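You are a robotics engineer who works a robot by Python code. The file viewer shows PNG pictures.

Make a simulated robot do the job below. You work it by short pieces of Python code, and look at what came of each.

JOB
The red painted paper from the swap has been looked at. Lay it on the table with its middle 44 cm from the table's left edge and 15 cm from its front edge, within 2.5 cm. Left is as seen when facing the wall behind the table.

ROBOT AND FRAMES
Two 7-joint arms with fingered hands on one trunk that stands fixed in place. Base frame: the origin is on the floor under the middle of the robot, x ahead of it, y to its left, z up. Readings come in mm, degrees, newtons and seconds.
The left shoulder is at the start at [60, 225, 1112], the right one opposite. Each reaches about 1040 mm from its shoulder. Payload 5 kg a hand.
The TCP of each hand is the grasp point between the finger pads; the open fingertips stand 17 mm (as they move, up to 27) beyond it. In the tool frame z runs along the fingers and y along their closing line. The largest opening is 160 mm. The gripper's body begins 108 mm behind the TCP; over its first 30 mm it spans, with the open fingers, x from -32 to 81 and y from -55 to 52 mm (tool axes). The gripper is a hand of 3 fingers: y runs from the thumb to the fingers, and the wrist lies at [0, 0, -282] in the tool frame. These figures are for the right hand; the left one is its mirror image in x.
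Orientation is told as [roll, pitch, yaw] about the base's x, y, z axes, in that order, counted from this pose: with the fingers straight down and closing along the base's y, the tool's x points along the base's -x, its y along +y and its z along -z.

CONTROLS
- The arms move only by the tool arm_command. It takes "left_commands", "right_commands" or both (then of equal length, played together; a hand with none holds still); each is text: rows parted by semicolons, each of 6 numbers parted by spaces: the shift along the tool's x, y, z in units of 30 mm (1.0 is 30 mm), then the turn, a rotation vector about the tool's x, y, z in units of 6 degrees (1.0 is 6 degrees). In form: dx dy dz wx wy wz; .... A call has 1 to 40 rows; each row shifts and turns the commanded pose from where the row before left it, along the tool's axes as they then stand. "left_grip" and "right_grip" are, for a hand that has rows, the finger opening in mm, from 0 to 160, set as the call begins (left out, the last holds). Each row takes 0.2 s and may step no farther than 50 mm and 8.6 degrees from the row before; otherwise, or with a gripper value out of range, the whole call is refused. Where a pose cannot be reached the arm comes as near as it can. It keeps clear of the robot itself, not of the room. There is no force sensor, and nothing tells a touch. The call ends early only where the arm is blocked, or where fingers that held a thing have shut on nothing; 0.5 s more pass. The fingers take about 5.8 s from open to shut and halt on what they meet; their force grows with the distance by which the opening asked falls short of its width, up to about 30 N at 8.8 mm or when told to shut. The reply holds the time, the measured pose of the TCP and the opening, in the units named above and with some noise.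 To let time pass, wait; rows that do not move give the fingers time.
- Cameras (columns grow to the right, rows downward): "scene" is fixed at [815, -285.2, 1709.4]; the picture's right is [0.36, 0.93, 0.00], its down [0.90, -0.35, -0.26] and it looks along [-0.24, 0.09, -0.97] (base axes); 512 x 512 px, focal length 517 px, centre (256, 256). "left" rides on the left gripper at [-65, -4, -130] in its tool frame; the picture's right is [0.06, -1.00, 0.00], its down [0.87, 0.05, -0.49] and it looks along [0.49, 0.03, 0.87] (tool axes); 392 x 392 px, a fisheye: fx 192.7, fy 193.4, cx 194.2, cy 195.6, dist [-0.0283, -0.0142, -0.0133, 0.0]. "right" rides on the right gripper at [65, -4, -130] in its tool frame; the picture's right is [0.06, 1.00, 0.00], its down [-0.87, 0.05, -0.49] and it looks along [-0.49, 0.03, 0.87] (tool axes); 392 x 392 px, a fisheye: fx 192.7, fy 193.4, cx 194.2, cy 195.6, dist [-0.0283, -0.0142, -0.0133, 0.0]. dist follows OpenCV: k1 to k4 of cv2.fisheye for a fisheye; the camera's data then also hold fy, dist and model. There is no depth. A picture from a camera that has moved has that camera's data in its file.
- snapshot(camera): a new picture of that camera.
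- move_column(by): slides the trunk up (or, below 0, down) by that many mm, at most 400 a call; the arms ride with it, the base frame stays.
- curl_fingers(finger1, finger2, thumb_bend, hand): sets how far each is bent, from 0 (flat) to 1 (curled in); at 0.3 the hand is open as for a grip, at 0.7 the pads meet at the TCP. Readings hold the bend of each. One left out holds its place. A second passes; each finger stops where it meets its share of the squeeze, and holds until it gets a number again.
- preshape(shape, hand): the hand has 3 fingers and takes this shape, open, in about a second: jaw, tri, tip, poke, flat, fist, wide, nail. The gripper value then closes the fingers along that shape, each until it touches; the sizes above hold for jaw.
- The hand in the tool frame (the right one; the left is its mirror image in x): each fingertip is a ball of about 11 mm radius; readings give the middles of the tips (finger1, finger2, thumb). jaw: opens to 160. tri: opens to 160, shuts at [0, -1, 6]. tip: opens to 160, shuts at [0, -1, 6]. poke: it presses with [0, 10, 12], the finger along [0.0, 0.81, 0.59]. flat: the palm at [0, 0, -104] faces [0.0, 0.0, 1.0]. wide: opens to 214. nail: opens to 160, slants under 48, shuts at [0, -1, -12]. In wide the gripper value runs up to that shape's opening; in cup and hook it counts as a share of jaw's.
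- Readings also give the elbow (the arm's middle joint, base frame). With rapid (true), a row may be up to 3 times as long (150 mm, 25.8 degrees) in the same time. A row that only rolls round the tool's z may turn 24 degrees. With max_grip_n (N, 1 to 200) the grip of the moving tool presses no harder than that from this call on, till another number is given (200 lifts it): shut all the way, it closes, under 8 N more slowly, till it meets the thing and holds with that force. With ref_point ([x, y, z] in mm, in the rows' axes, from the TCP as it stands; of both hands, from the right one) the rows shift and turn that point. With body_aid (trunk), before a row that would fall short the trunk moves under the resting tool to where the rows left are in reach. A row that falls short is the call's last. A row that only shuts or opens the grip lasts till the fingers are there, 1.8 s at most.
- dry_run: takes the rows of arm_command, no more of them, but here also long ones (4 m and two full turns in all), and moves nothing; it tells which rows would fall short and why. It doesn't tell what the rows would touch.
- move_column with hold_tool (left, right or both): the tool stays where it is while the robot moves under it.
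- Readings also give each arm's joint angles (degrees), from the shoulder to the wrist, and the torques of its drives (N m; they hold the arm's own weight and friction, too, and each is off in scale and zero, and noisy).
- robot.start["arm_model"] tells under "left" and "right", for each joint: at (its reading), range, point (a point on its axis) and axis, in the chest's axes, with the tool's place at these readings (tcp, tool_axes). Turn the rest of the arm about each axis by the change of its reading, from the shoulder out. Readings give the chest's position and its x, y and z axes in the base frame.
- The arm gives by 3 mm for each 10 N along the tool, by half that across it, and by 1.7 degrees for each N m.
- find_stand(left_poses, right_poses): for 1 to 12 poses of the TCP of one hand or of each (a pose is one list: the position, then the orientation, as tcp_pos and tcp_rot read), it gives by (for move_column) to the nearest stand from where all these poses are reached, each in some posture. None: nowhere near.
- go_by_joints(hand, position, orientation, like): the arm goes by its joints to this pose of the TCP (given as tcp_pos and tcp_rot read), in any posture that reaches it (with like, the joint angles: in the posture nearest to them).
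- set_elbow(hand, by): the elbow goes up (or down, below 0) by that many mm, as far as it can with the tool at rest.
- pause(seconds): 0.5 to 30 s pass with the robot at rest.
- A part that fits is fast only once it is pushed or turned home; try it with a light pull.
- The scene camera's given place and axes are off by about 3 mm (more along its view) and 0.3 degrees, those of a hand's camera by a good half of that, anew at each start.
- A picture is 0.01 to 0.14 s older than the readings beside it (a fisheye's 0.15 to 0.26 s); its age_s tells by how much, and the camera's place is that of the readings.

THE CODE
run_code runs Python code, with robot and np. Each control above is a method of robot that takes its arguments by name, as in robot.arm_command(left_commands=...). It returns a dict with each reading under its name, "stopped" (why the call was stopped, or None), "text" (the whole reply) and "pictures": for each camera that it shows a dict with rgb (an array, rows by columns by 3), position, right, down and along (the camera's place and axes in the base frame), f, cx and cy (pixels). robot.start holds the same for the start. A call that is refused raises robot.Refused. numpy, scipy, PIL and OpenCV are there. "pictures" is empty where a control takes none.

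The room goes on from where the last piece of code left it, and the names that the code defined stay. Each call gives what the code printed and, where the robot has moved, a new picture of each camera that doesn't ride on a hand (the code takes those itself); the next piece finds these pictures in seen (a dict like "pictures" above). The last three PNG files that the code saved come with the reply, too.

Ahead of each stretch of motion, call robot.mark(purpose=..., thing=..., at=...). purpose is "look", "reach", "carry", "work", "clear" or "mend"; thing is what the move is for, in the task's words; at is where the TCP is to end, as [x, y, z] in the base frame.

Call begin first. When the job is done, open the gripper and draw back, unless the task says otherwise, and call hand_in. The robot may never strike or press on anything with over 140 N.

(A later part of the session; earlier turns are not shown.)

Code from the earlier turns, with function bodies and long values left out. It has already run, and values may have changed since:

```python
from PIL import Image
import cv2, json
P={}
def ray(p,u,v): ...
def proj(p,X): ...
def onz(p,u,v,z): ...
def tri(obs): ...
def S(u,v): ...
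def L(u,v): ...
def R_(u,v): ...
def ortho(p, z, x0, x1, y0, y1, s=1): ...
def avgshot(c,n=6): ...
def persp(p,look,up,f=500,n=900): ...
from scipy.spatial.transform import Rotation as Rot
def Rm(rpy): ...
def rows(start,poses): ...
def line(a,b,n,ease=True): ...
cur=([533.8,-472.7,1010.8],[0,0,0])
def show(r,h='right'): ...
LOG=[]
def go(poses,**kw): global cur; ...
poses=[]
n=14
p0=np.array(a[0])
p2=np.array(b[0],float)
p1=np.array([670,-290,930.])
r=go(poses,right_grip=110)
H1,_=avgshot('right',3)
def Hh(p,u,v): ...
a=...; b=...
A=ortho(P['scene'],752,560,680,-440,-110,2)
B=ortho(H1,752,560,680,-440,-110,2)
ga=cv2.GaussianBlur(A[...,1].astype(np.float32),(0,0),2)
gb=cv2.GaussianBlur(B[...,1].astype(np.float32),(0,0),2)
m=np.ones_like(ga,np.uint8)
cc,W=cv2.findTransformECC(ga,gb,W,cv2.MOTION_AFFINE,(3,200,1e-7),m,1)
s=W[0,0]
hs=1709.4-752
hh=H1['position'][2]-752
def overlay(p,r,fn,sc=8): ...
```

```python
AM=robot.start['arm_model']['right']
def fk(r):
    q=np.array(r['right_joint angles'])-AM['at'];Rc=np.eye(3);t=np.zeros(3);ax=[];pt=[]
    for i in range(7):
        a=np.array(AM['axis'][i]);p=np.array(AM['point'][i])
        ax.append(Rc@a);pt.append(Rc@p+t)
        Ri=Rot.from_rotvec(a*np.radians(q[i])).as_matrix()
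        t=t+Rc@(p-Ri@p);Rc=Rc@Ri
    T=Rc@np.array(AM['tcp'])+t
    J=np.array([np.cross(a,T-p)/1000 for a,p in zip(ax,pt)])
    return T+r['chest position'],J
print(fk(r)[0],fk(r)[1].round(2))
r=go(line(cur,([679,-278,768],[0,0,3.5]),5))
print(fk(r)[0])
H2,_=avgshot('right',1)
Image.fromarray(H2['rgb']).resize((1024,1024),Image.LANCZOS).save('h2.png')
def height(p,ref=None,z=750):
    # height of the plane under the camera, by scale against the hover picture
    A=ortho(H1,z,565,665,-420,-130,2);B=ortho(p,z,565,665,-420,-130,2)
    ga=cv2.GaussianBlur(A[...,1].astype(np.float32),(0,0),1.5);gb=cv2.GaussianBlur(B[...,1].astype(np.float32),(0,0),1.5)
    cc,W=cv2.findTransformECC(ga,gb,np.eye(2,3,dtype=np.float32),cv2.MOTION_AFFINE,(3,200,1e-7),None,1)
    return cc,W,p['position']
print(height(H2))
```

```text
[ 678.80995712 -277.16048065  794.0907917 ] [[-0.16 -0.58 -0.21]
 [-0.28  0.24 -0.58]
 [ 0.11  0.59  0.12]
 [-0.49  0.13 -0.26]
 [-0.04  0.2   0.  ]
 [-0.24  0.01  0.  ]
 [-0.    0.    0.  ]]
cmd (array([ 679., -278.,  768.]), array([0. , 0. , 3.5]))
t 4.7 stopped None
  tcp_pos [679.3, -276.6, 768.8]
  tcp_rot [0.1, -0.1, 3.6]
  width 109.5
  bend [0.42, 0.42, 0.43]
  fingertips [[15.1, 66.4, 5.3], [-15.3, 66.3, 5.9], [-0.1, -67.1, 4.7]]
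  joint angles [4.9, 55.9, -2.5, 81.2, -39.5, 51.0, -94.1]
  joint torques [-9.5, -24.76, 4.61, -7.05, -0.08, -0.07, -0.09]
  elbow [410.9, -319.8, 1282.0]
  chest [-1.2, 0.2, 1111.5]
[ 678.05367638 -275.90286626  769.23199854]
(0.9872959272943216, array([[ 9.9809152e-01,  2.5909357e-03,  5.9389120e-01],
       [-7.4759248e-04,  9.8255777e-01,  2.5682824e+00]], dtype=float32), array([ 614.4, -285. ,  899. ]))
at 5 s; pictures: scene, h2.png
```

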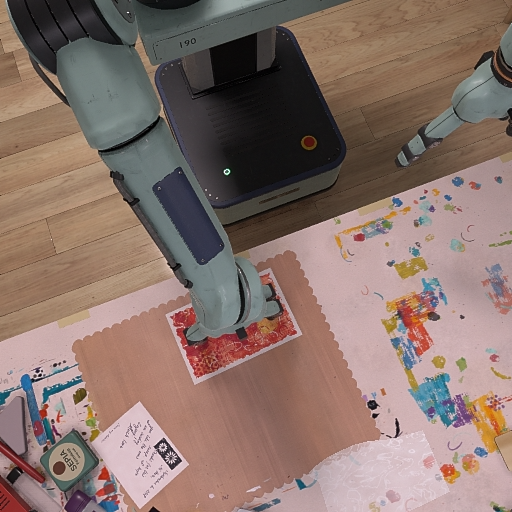

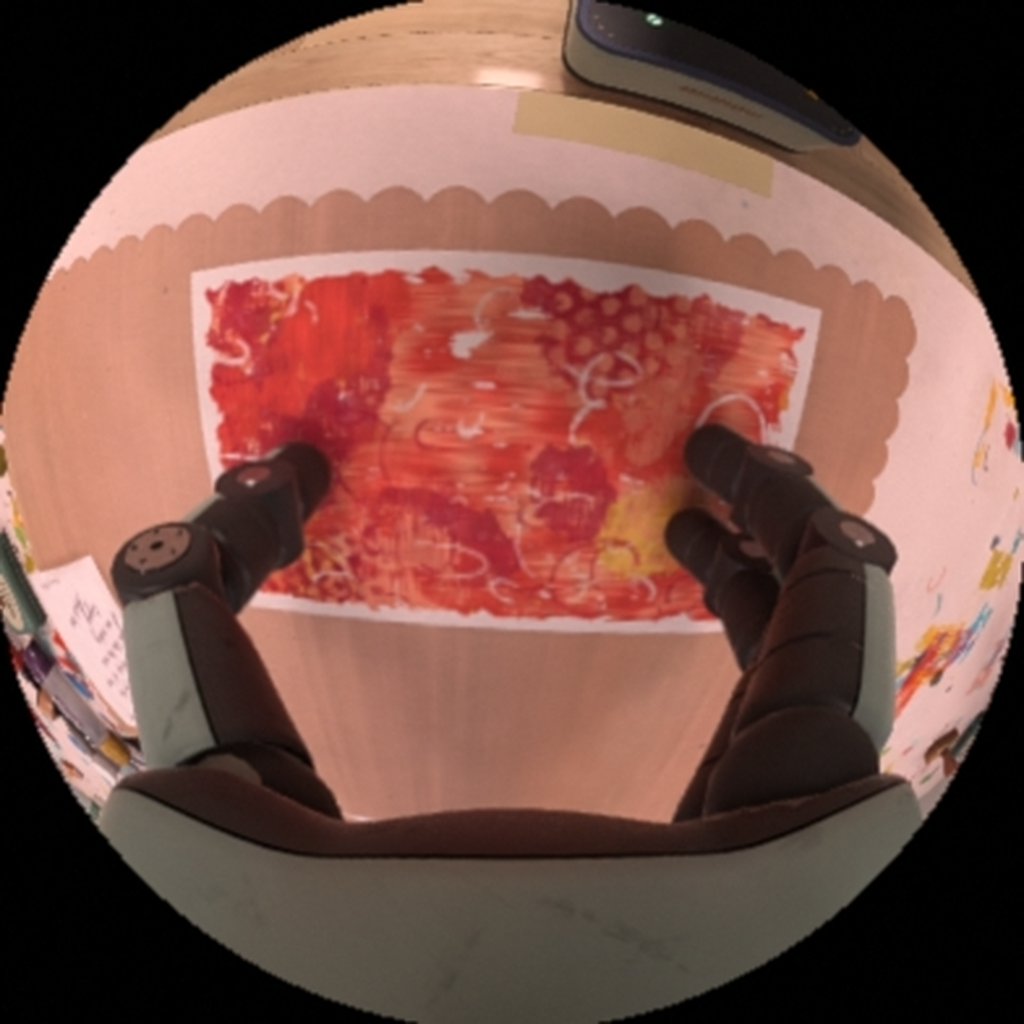

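```python
from scipy.optimize import least_squares
from scipy.ndimage import map_coordinates
def fitpose(p,ref,z,xr,yr):
    X,Y=np.meshgrid(np.arange(*xr,1.5),np.arange(*yr,1.5));W=np.stack([X.ravel(),Y.ravel(),np.full(X.size,z)],-1)
    def g(q,s): return cv2.GaussianBlur(q['rgb'][...,1].astype(np.float32),(0,0),s)
    def smp(im,q): uv=proj(q,W);return map_coordinates(im,[uv[:,1],uv[:,0]],order=1)
    def mk(v):
        q=dict(p);Rr=Rot.from_rotvec(v[3:6]/200).as_matrix();q['position']=p['position']+v[:3]
        for k in ['right','down','along']:q[k]=Rr@p[k]
        return q
    v=np.array([0,0,0,0,0,0,1.,0])
    for s in [2.5,1.0]:
        a=smp(g(ref,s),ref);im=g(p,s)
        v=least_squares(lambda v:smp(im,mk(v))*v[6]+v[7]-a,v,loss='soft_l1',f_scale=5,jac=lambda v:np.stack([((smp(im,mk(v+e))*(v+e)[6]+(v+e)[7])-(smp(im,mk(v-e))*(v-e)[6]+(v-e)[7]))/0.1 for e in np.eye(8)*0.05],1)).x
    return mk(v),v
q,v=fitpose(H2,H1,747.5,(550,665),(-410,-140));print(q['position']-H1['position'],v)
```

```text
[  1.32657887   0.68342976 -24.75066826] [ 2.22657887  0.48342976  0.34933174 -0.42939428  2.45873589  0.15411721
  0.93350326  6.17864707]
at 5 s; pictures: none, as the robot has not moved
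```

```python
robot.mark(purpose='carry',thing='red painted paper',at=[704,12,767])
A0=([679,-278,767],[0,0,3.5]);A1=([704,12,767],[0,0,0])
f=0.14
mid=(np.array(A0[0])*(1-f)+np.array(A1[0])*f,[0,0,3.5*(1-f)])
r=go(line(A0,mid,6))
print(fk(r)[0])
H3,_=avgshot('right',1)
Image.fromarray(H3['rgb']).resize((1024,1024),Image.LANCZOS).save('h3.png')
```

```text
cmd (array([ 682.5, -237.4,  767. ]), array([0.  , 0.  , 3.01]))
t 6.1 stopped None
  tcp_pos [683.0, -236.2, 768.6]
  tcp_rot [0.6, 0.1, 3.1]
  width 109.2
  bend [0.42, 0.43, 0.43]
  fingertips [[15.1, 66.4, 5.3], [-14.9, 65.2, 5.6], [-0.1, -67.1, 4.7]]
  joint angles [1.7, 57.4, -2.3, 80.6, -39.2, 51.4, -90.6]
  joint torques [-9.67, -23.08, 4.25, -6.49, -0.08, 0.09, -0.05]
  elbow [419.4, -300.4, 1279.1]
  chest [-1.3, 0.2, 1111.4]
[ 681.64721261 -235.45637265  768.7360687 ]
at 6 s; pictures: scene, h3.png
```

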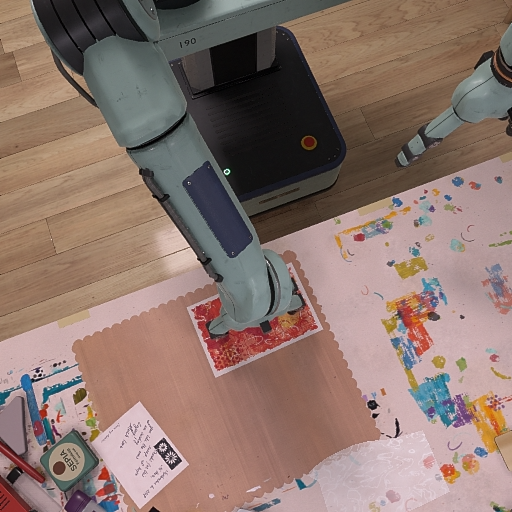

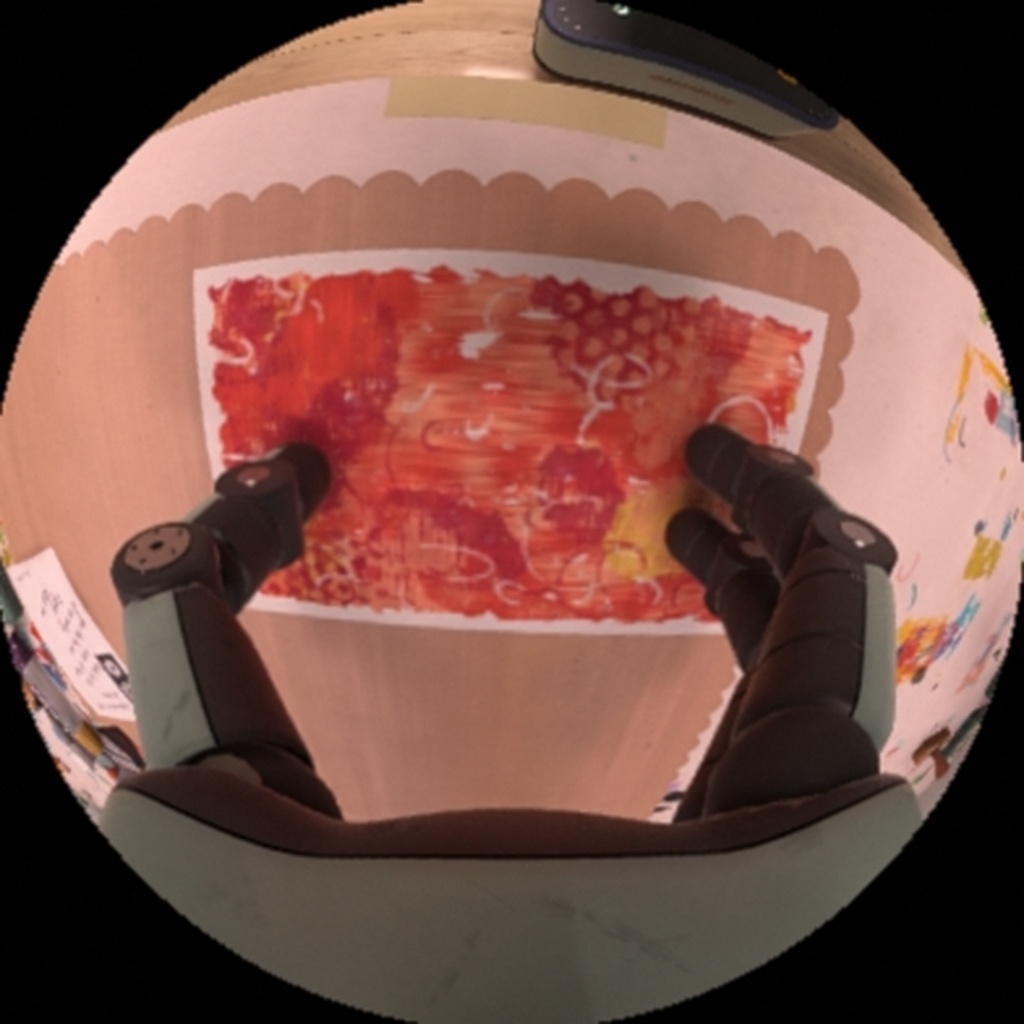

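```python
A1=([704,9,767],[0,0,0])
r=go(line(cur,A1,20))
print(fk(r)[0])
H4,_=avgshot('right',1);L4,_=avgshot('left',1)
Image.fromarray(H4['rgb']).resize((1024,1024),Image.LANCZOS).save('h4.png')
Image.fromarray(L4['rgb']).resize((1024,1024),Image.LANCZOS).save('l4.png')
```

```text
cmd (array([704.,   9., 767.]), array([0., 0., 0.]))
t 10.4 stopped None
  tcp_pos [705.0, 9.3, 768.7]
  tcp_rot [0.2, -0.2, 0.2]
  width 109.9
  bend [0.42, 0.43, 0.42]
  fingertips [[15.1, 66.4, 5.3], [-14.9, 65.2, 5.6], [-0.1, -67.1, 4.7]]
  joint angles [-18.0, 72.7, -1.8, 62.0, -38.5, 62.3, -75.4]
  joint torques [-10.34, -26.98, 3.68, -8.13, -0.07, -0.09, -0.03]
  elbow [438.2, -139.0, 1231.0]
  chest [-1.1, 0.3, 1111.4]
[703.66900148  10.58737099 767.69622189]
at 10 s; pictures: scene, h4.png, l4.png
```

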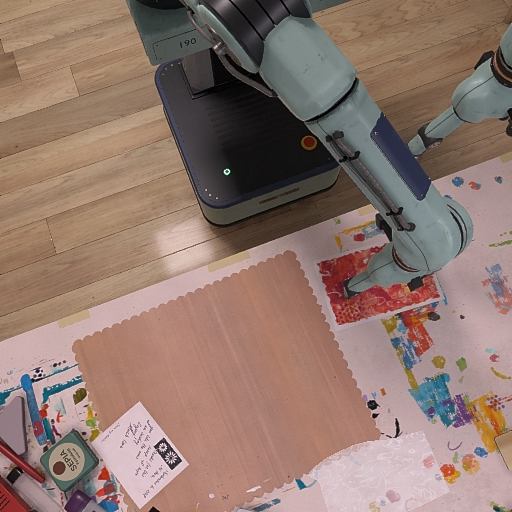

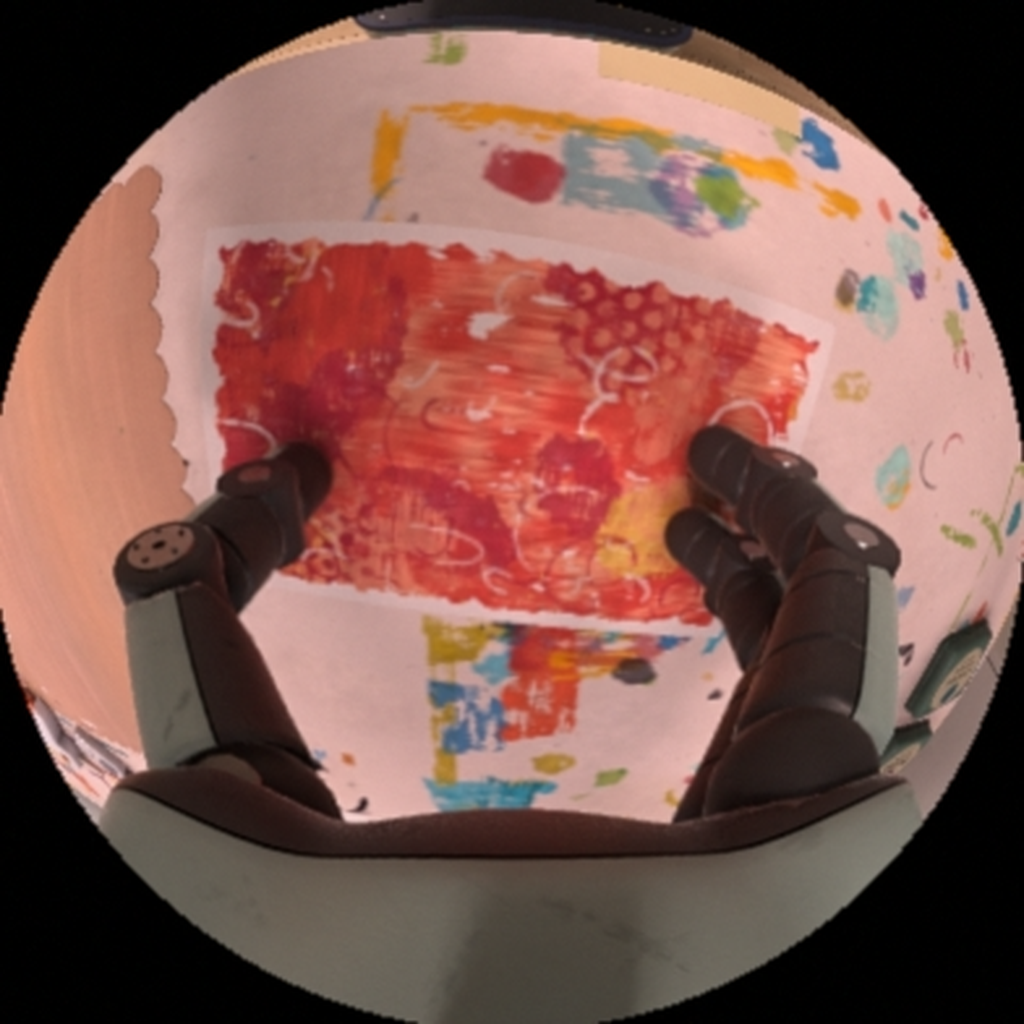

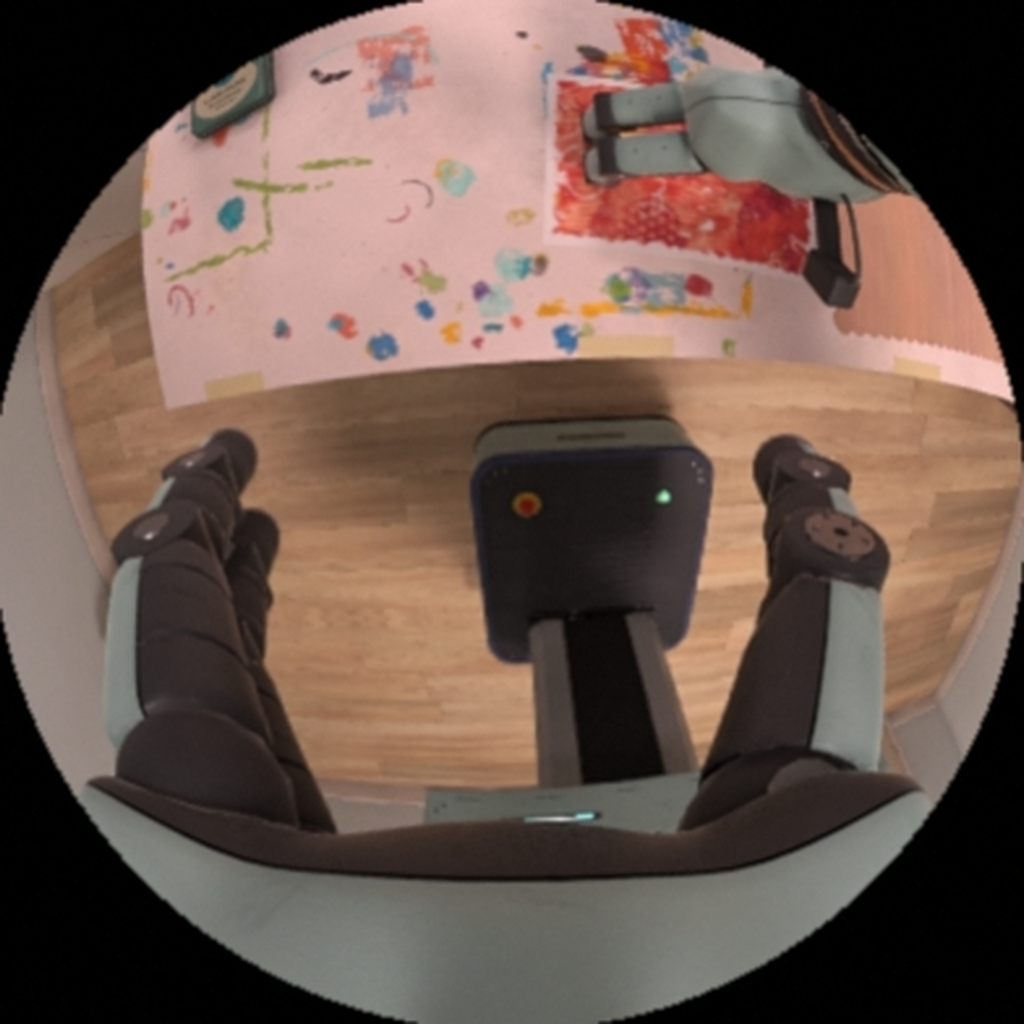

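```python
S4,_=avgshot('scene',4)
def vis(p,z=751):
    im=ortho(p,z,530,830,-160,480,2).copy()
    def px(x,y): return (int((480-y)*2),int((830-x)*2))
    cv2.drawMarker(im,px(703.5,11),(0,255,0),cv2.MARKER_CROSS,20,1)
    return im
Image.fromarray(np.vstack([vis(S4),vis(L4)])).save('m.png')
for z in [748,751]:
  for uv in [(207,229),(836,326),(560,33),(700,635),(300,587)]: print(onz(*Hh(H4,*uv),z))
```

```text
[625.04571654 -94.48533955 748.        ]
[643.58659106 120.40681151 748.        ]
[558.41624002  15.91119834 748.        ]
[781.53581811  99.08280955 748.        ]
[765.37117839 -71.02738085 748.        ]
[625.33660829 -92.49695834 751.        ]
[643.50691235 118.10021302 751.        ]
[560.0388335   15.69311976 751.        ]
[778.69899296  97.20240696 751.        ]
[762.85743066 -69.50784625 751.        ]
at 10 s; pictures: m.png
```

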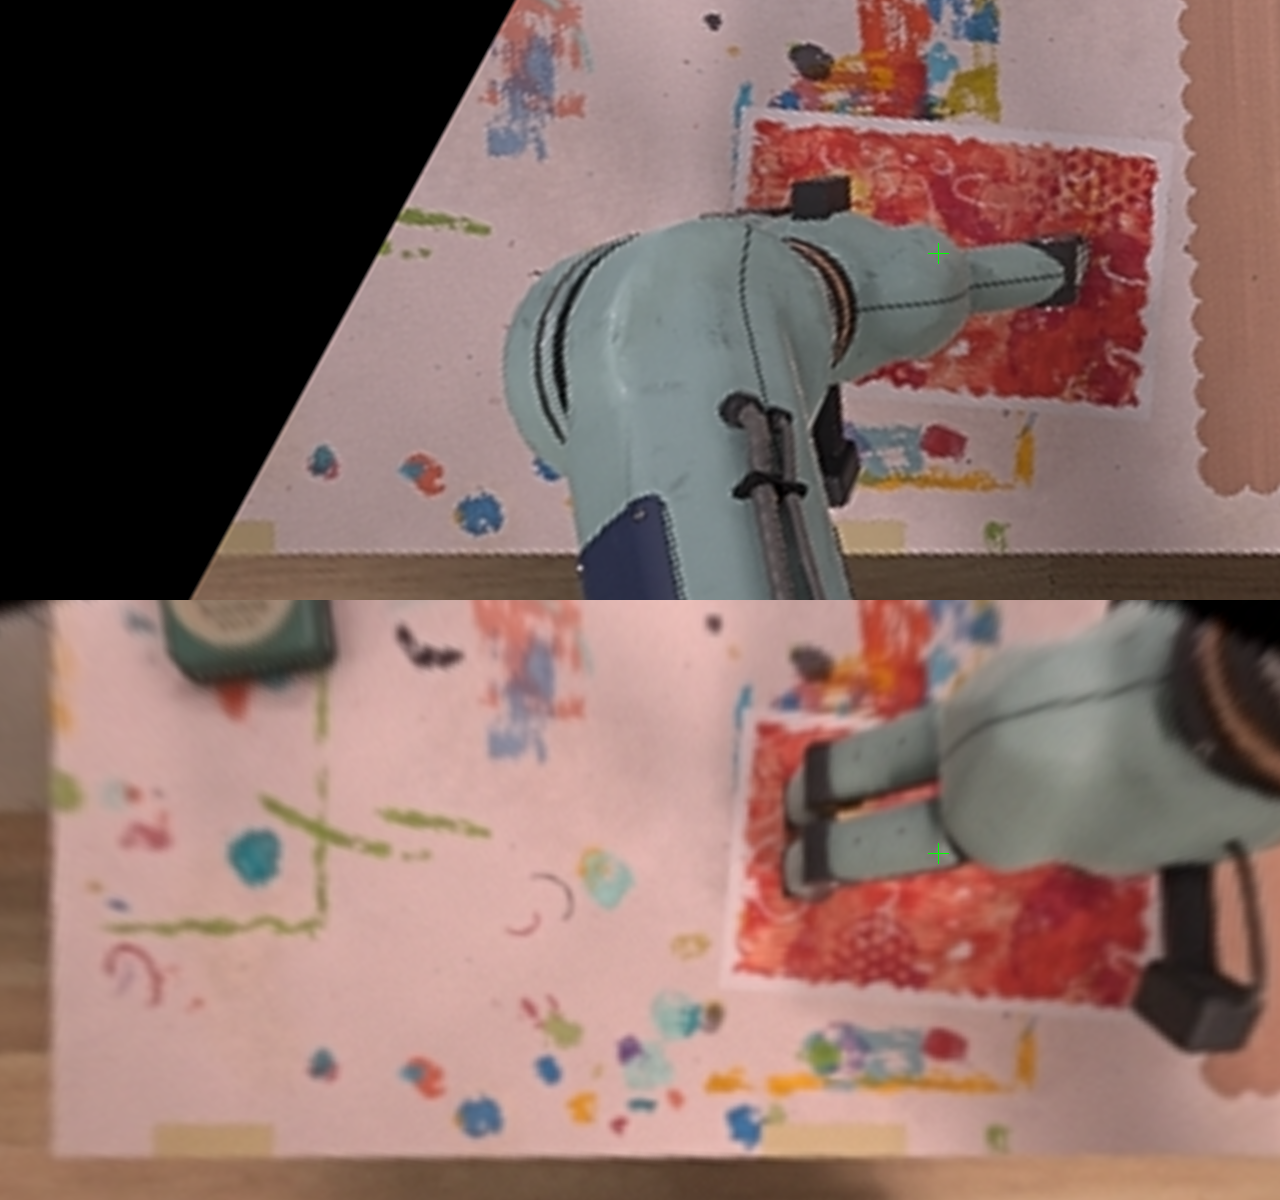

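```python
end=np.array([590,-240,930.])
robot.mark(purpose='clear',thing='red painted paper',at=list(end))
p0=np.array(cur[0],float)
r=go([(p0+[0,0,dz],[0,0,0]) for dz in (4,14,28)])
p0=np.array(cur[0],float);p1=np.array([700,-20,880.]);poses=[];n=13
for i in range(1,n+1):
    t=i/n;s=t*t*(3-2*t)
    poses.append(((1-s)**2*p0+2*s*(1-s)*p1+s*s*end,[0,0,0]))
print(np.linalg.norm(np.diff([p0]+[p[0] for p in poses],axis=0),axis=1).max())
r=go(poses,right_grip=160)
S5,_=avgshot('scene',4);L5,_=avgshot('left',4)
Image.fromarray(np.vstack([vis(S5),vis(L5)])).save('m2.png')
Image.fromarray(np.clip(np.abs(S5['rgb'].astype(int)-P['scene']['rgb'])*3,0,255).astype(np.uint8)).save('diff.png')
```

```text
cmd (array([704.,   9., 795.]), [0, 0, 0])
t 11.3 stopped None
  tcp_pos [703.9, 12.3, 793.9]
  tcp_rot [-0.1, -0.2, 0.2]
  width 110.6
  bend [0.42, 0.42, 0.42]
  fingertips [[15.1, 66.4, 5.3], [-14.7, 65.8, 6.1], [-0.1, -67.1, 4.7]]
  joint angles [-19.1, 70.5, -1.9, 62.5, -38.9, 64.8, -76.1]
  joint torques [-10.67, -28.13, 3.6, -9.25, -0.18, 0.11, -0.06]
  elbow [431.2, -138.3, 1247.6]
  chest [-1.1, 0.2, 1111.4]
40.59399230465821
cmd (array([ 590., -240.,  930.]), [0, 0, 0])
t 14.4 stopped None
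  tcp_pos [590.1, -240.3, 930.7]
  tcp_rot [0.0, -0.2, 0.2]
  width 160.5
  bend [0.3, 0.3, 0.29]
  fingertips [[15.4, 90.6, 5.9], [-14.6, 90.8, 6.2], [-0.4, -92.5, 5.4]]
  joint angles [-5.0, 32.6, -3.8, 101.5, -39.5, 57.2, -87.2]
  joint torques [-8.76, -19.79, 4.31, -8.34, -0.14, 0.1, -0.08]
  elbow [309.7, -317.4, 1414.9]
  chest [-1.0, 0.1, 1111.4]
at 14 s; pictures: scene, m2.png, diff.png
```

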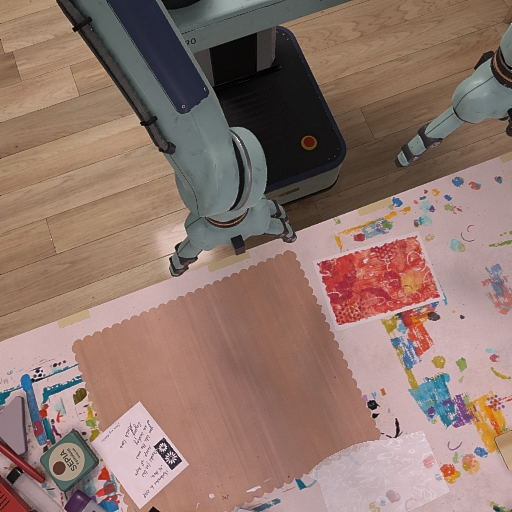

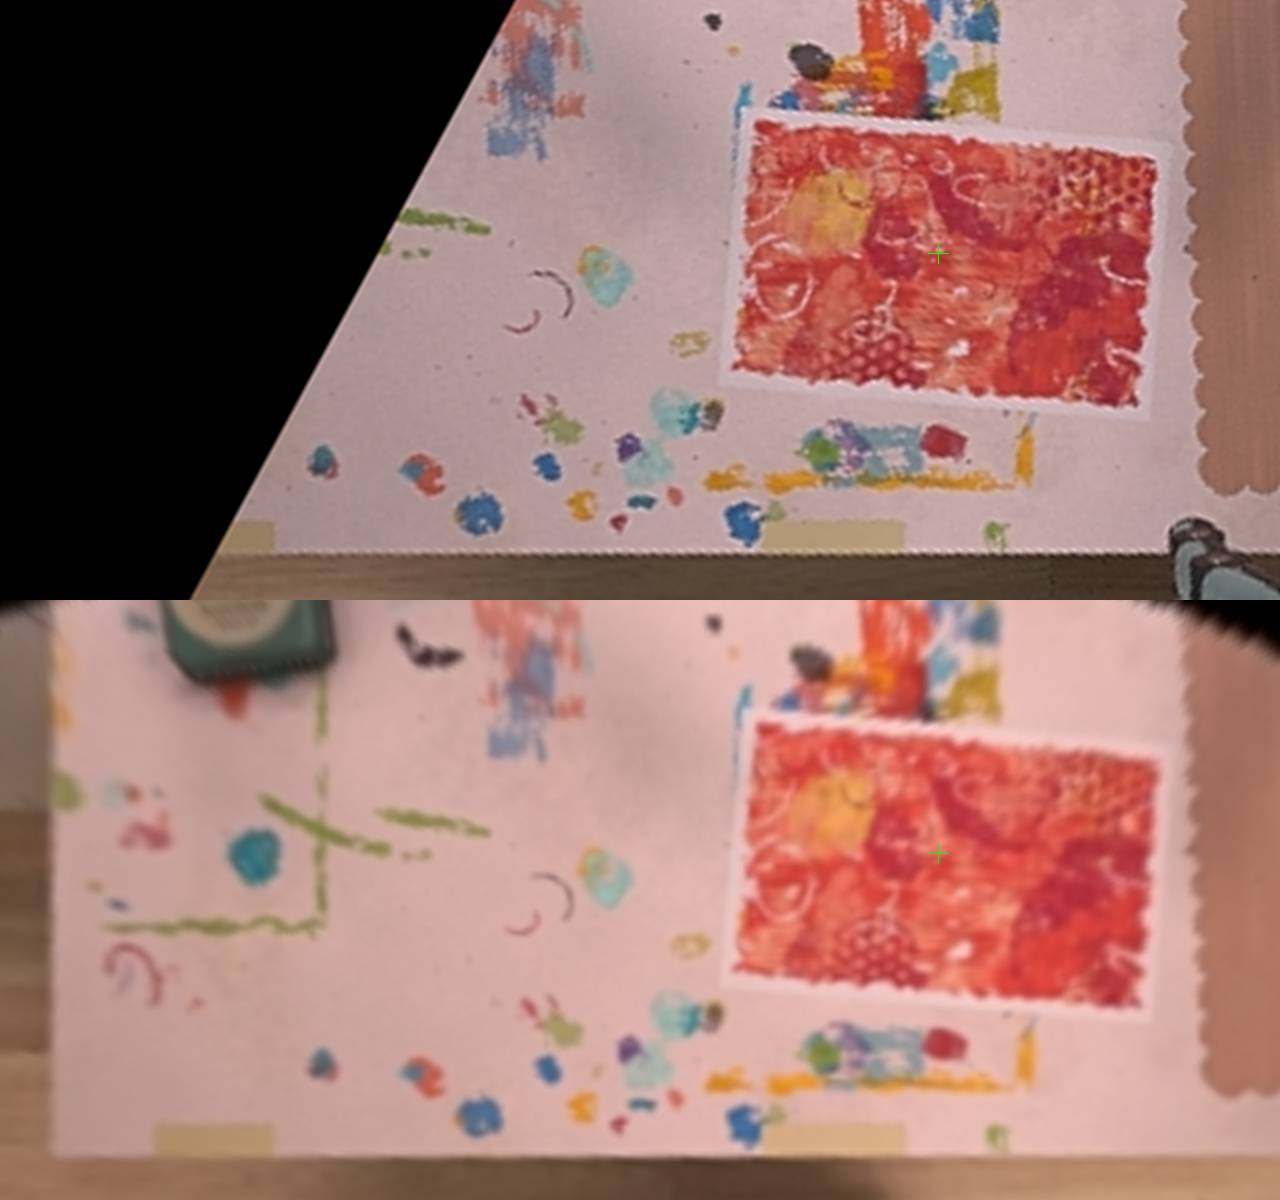

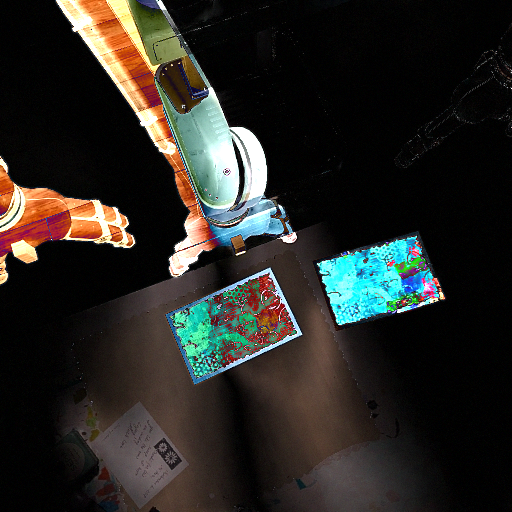

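Request:
hand_in()

```text
Handed in.
```

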